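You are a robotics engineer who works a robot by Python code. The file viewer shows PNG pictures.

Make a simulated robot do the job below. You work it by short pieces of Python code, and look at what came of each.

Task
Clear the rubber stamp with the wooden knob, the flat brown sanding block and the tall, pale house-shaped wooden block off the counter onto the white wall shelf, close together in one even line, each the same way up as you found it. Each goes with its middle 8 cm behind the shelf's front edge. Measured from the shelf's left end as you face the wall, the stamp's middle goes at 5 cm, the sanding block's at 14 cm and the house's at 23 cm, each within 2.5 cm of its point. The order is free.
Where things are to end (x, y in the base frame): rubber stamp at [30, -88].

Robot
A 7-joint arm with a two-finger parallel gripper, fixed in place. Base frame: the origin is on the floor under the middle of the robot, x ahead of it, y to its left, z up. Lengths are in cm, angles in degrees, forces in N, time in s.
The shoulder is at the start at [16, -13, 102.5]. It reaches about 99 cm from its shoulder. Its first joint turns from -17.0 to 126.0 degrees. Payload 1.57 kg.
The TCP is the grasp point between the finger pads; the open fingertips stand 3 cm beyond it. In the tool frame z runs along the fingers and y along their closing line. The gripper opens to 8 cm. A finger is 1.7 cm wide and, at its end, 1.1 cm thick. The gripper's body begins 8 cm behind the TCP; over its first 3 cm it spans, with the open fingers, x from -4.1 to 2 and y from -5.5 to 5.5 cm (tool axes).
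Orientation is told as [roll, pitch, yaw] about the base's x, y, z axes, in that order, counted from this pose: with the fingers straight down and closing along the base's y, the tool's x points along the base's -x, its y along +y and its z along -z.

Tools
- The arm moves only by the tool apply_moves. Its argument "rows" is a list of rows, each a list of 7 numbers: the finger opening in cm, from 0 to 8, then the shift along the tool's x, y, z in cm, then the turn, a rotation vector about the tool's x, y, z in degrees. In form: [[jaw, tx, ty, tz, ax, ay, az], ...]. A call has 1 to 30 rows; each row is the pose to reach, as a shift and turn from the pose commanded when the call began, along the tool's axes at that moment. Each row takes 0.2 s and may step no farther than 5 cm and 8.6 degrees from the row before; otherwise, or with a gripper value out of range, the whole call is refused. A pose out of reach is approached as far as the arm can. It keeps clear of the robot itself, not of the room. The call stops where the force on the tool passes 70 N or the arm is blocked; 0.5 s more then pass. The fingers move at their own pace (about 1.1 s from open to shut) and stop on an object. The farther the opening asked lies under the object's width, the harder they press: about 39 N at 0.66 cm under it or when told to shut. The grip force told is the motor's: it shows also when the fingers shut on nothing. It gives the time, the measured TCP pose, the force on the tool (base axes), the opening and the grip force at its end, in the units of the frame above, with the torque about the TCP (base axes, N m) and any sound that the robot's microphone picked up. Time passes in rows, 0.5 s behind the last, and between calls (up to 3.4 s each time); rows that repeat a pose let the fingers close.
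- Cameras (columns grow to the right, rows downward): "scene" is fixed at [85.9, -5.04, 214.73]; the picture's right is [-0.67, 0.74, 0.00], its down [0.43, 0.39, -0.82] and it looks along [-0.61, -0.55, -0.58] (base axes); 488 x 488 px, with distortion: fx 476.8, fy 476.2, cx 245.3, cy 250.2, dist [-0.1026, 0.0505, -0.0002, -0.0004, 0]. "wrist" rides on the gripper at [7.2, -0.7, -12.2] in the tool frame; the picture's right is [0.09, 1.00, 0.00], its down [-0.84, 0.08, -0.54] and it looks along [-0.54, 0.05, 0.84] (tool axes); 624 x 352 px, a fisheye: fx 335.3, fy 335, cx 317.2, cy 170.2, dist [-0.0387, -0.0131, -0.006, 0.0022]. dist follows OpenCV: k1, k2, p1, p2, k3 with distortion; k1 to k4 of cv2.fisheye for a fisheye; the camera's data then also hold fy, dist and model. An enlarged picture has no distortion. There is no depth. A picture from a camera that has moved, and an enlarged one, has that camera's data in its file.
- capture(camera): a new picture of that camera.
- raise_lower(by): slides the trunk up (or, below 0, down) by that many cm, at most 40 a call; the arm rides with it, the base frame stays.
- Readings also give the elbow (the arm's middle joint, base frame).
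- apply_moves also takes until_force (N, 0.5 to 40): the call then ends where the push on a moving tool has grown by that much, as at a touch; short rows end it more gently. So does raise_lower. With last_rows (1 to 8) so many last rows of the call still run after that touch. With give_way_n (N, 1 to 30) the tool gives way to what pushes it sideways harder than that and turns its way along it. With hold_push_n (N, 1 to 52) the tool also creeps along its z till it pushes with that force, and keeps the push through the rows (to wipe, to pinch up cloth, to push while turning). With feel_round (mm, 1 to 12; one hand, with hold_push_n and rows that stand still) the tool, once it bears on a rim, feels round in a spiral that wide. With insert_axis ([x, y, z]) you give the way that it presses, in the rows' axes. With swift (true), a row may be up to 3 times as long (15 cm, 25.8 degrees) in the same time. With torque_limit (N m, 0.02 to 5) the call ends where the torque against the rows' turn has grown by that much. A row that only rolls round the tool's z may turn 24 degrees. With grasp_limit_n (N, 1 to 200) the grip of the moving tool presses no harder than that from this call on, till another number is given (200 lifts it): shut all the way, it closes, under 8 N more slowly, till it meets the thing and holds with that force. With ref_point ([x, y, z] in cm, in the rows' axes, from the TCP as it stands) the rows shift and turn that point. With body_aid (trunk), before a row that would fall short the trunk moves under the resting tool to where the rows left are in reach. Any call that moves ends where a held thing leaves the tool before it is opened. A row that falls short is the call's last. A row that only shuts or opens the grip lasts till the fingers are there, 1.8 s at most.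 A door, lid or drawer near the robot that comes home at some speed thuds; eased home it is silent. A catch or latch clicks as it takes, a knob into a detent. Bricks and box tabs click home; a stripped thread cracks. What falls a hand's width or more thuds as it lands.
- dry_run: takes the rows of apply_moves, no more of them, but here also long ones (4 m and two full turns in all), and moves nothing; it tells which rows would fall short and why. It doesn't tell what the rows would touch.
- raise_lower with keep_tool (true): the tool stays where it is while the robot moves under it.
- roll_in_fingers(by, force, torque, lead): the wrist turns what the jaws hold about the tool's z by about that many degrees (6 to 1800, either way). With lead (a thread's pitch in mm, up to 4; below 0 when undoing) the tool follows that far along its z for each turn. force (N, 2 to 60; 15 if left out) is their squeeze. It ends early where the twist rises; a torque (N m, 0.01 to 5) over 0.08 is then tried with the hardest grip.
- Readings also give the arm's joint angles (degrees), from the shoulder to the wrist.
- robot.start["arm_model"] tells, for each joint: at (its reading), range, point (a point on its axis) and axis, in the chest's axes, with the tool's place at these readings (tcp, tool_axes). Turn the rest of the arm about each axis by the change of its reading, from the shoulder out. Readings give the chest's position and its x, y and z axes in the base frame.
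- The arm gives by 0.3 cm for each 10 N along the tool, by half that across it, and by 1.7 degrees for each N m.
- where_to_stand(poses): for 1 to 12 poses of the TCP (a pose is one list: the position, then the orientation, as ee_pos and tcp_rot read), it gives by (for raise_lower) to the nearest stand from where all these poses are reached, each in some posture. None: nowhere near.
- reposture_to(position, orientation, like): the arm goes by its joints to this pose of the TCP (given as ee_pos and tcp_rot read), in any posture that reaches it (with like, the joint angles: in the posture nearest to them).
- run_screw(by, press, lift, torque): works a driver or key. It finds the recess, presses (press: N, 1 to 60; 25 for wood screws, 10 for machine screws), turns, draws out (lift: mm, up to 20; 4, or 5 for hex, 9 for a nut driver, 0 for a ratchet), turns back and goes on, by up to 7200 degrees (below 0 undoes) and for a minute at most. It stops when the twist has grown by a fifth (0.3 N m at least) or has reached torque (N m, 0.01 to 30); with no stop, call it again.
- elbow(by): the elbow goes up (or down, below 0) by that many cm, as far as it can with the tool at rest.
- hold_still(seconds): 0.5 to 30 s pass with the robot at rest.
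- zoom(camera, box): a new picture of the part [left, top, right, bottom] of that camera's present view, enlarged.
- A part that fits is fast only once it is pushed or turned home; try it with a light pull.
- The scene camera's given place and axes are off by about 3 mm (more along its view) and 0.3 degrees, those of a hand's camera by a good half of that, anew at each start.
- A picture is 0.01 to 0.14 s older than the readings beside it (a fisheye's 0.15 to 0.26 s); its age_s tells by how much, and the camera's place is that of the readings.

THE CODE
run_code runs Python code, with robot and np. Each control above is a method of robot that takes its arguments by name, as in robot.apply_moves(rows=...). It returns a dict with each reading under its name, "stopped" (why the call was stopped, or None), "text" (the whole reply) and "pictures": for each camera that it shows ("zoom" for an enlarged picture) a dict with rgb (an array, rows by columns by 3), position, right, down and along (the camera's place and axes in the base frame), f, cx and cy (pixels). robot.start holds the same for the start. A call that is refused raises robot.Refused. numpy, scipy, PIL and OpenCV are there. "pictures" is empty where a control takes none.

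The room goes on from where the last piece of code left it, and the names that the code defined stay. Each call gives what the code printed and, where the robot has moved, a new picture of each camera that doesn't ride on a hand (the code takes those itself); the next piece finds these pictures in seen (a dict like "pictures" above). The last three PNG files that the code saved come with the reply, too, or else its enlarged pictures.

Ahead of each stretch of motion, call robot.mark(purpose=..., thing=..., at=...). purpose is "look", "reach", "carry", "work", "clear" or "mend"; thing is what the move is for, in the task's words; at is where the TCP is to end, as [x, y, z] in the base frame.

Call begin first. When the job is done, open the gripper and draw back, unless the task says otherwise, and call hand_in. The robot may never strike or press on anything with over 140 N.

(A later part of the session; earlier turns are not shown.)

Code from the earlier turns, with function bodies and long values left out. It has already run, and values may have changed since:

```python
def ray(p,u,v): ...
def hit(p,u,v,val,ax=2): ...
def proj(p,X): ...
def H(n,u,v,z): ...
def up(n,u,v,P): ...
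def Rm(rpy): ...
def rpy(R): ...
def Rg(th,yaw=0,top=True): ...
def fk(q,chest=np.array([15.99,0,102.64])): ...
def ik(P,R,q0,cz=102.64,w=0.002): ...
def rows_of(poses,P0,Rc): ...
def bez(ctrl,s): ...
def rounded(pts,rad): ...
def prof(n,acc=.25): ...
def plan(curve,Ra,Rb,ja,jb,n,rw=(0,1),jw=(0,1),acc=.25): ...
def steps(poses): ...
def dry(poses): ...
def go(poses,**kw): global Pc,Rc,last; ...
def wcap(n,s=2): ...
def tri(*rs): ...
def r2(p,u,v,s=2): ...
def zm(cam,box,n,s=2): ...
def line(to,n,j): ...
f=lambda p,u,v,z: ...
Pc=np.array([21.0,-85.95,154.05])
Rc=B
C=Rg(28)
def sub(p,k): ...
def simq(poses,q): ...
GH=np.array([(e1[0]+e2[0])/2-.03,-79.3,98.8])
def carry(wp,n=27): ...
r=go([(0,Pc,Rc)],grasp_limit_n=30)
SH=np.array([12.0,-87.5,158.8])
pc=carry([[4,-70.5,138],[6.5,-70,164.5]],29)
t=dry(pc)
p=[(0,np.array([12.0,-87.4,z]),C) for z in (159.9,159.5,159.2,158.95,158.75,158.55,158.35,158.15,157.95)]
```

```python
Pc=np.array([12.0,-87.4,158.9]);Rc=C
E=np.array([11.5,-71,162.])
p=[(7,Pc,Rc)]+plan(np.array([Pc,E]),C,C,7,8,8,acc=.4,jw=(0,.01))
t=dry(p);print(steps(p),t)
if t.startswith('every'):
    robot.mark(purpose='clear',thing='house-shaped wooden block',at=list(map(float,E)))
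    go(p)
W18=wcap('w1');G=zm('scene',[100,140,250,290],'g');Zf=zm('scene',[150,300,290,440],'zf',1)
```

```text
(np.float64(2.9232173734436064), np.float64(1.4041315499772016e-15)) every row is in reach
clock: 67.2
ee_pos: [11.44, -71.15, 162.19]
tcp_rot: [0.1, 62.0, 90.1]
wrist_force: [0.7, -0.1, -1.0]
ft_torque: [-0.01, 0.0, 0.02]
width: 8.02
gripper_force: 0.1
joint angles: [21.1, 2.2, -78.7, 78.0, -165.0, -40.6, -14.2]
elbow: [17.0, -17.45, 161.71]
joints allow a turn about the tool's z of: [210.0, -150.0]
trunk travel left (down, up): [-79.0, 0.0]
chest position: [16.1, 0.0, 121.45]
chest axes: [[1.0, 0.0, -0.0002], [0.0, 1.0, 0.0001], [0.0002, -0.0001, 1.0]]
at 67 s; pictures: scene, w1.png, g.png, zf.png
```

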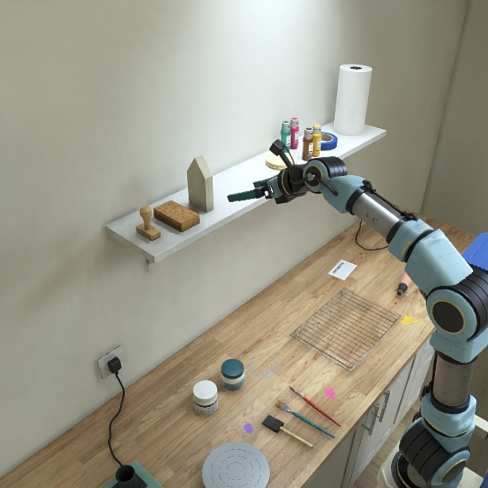

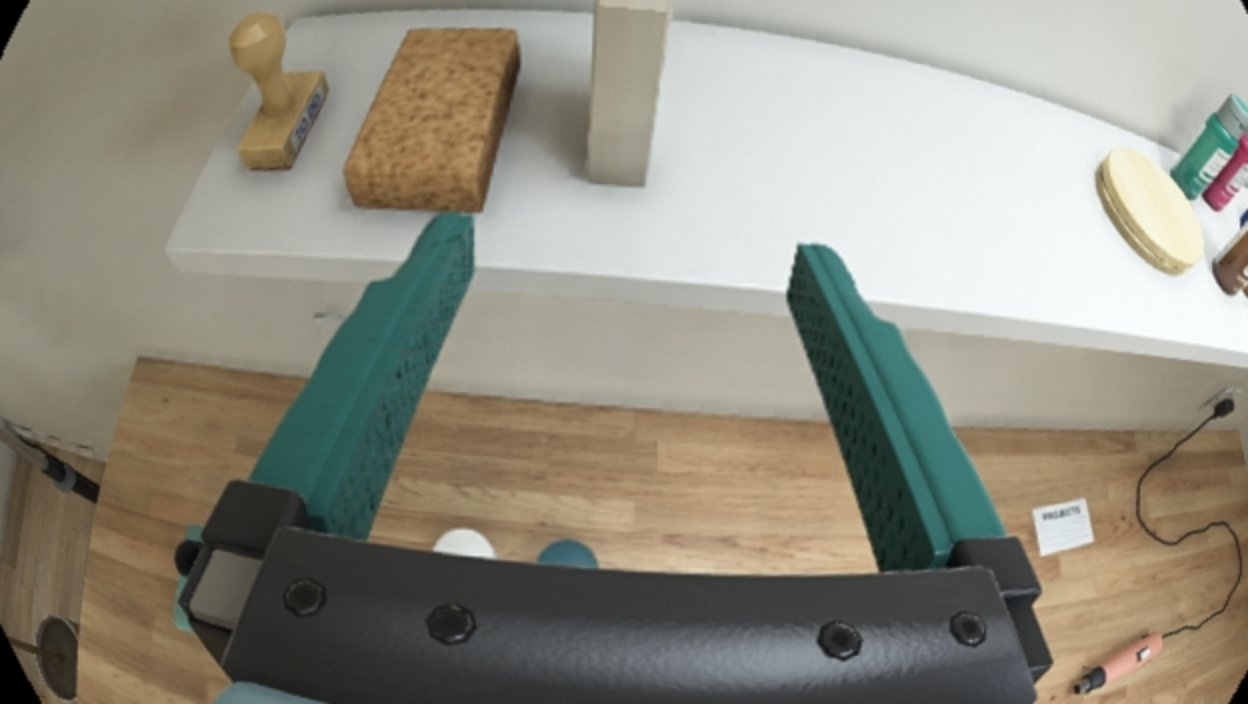

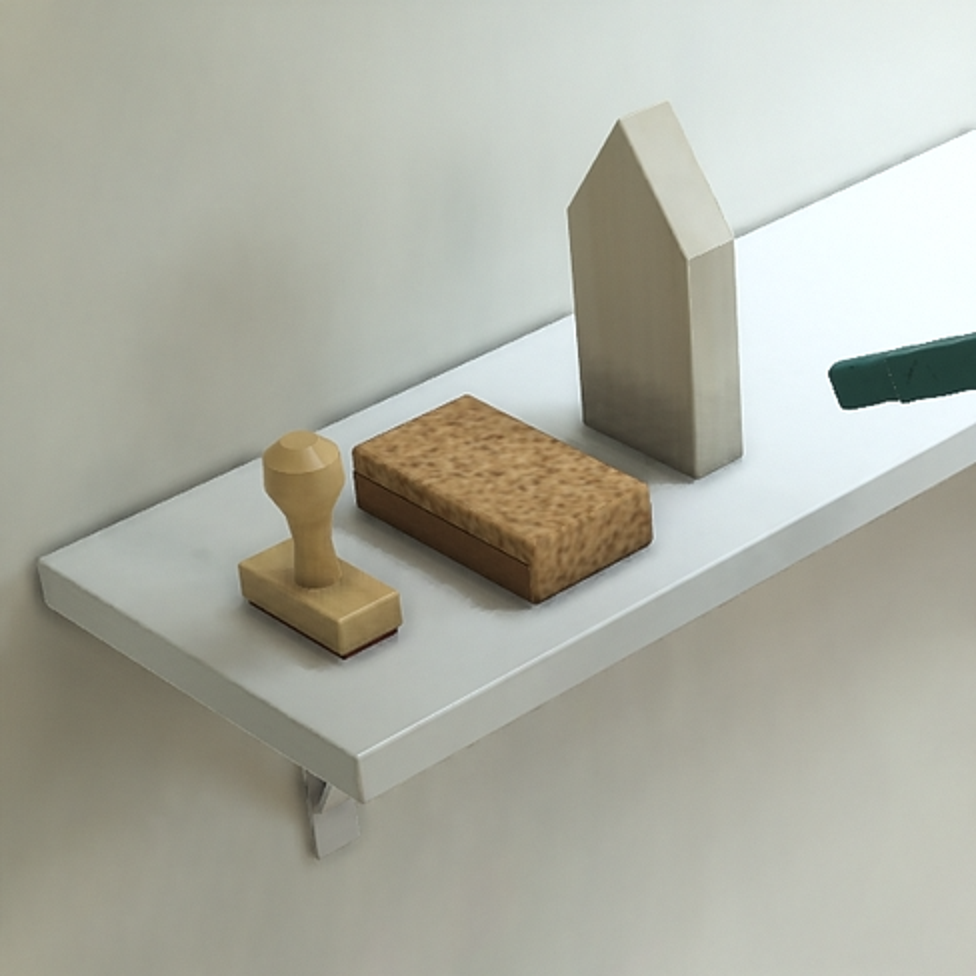

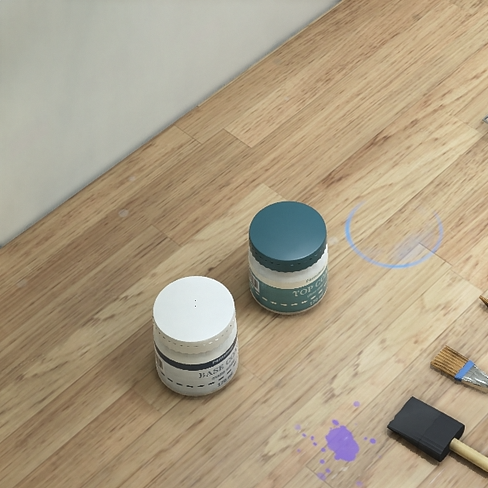

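```python
c0=f(G,358,756,151);c1=f(G,860,489,151);ex=(c1-c0)/np.linalg.norm(c1-c0);ey=np.cross([0,0,1],ex)
for n,a,b in (('stamp',(250,606),(398,633)),('sand',(357,507),(654,542)),('house',(584,422),(743,457))):
    m=(f(G,*a,151)+f(G,*b,151))/2;print(n,m,'from left end %.1f, behind edge %.1f'%((m-c0)@ex,(m-c0)@ey))
```

```text
stamp [ 29.96 -87.58 151.  ] from left end 4.6, behind edge 8.0
sand [ 20.81 -87.72 151.  ] from left end 13.7, behind edge 8.4
house [ 11.94 -87.96 151.  ] from left end 22.6, behind edge 8.8
at 67 s; pictures: none, as the robot has not moved
```

Request:
hand_in()

```text
Handed in.
```

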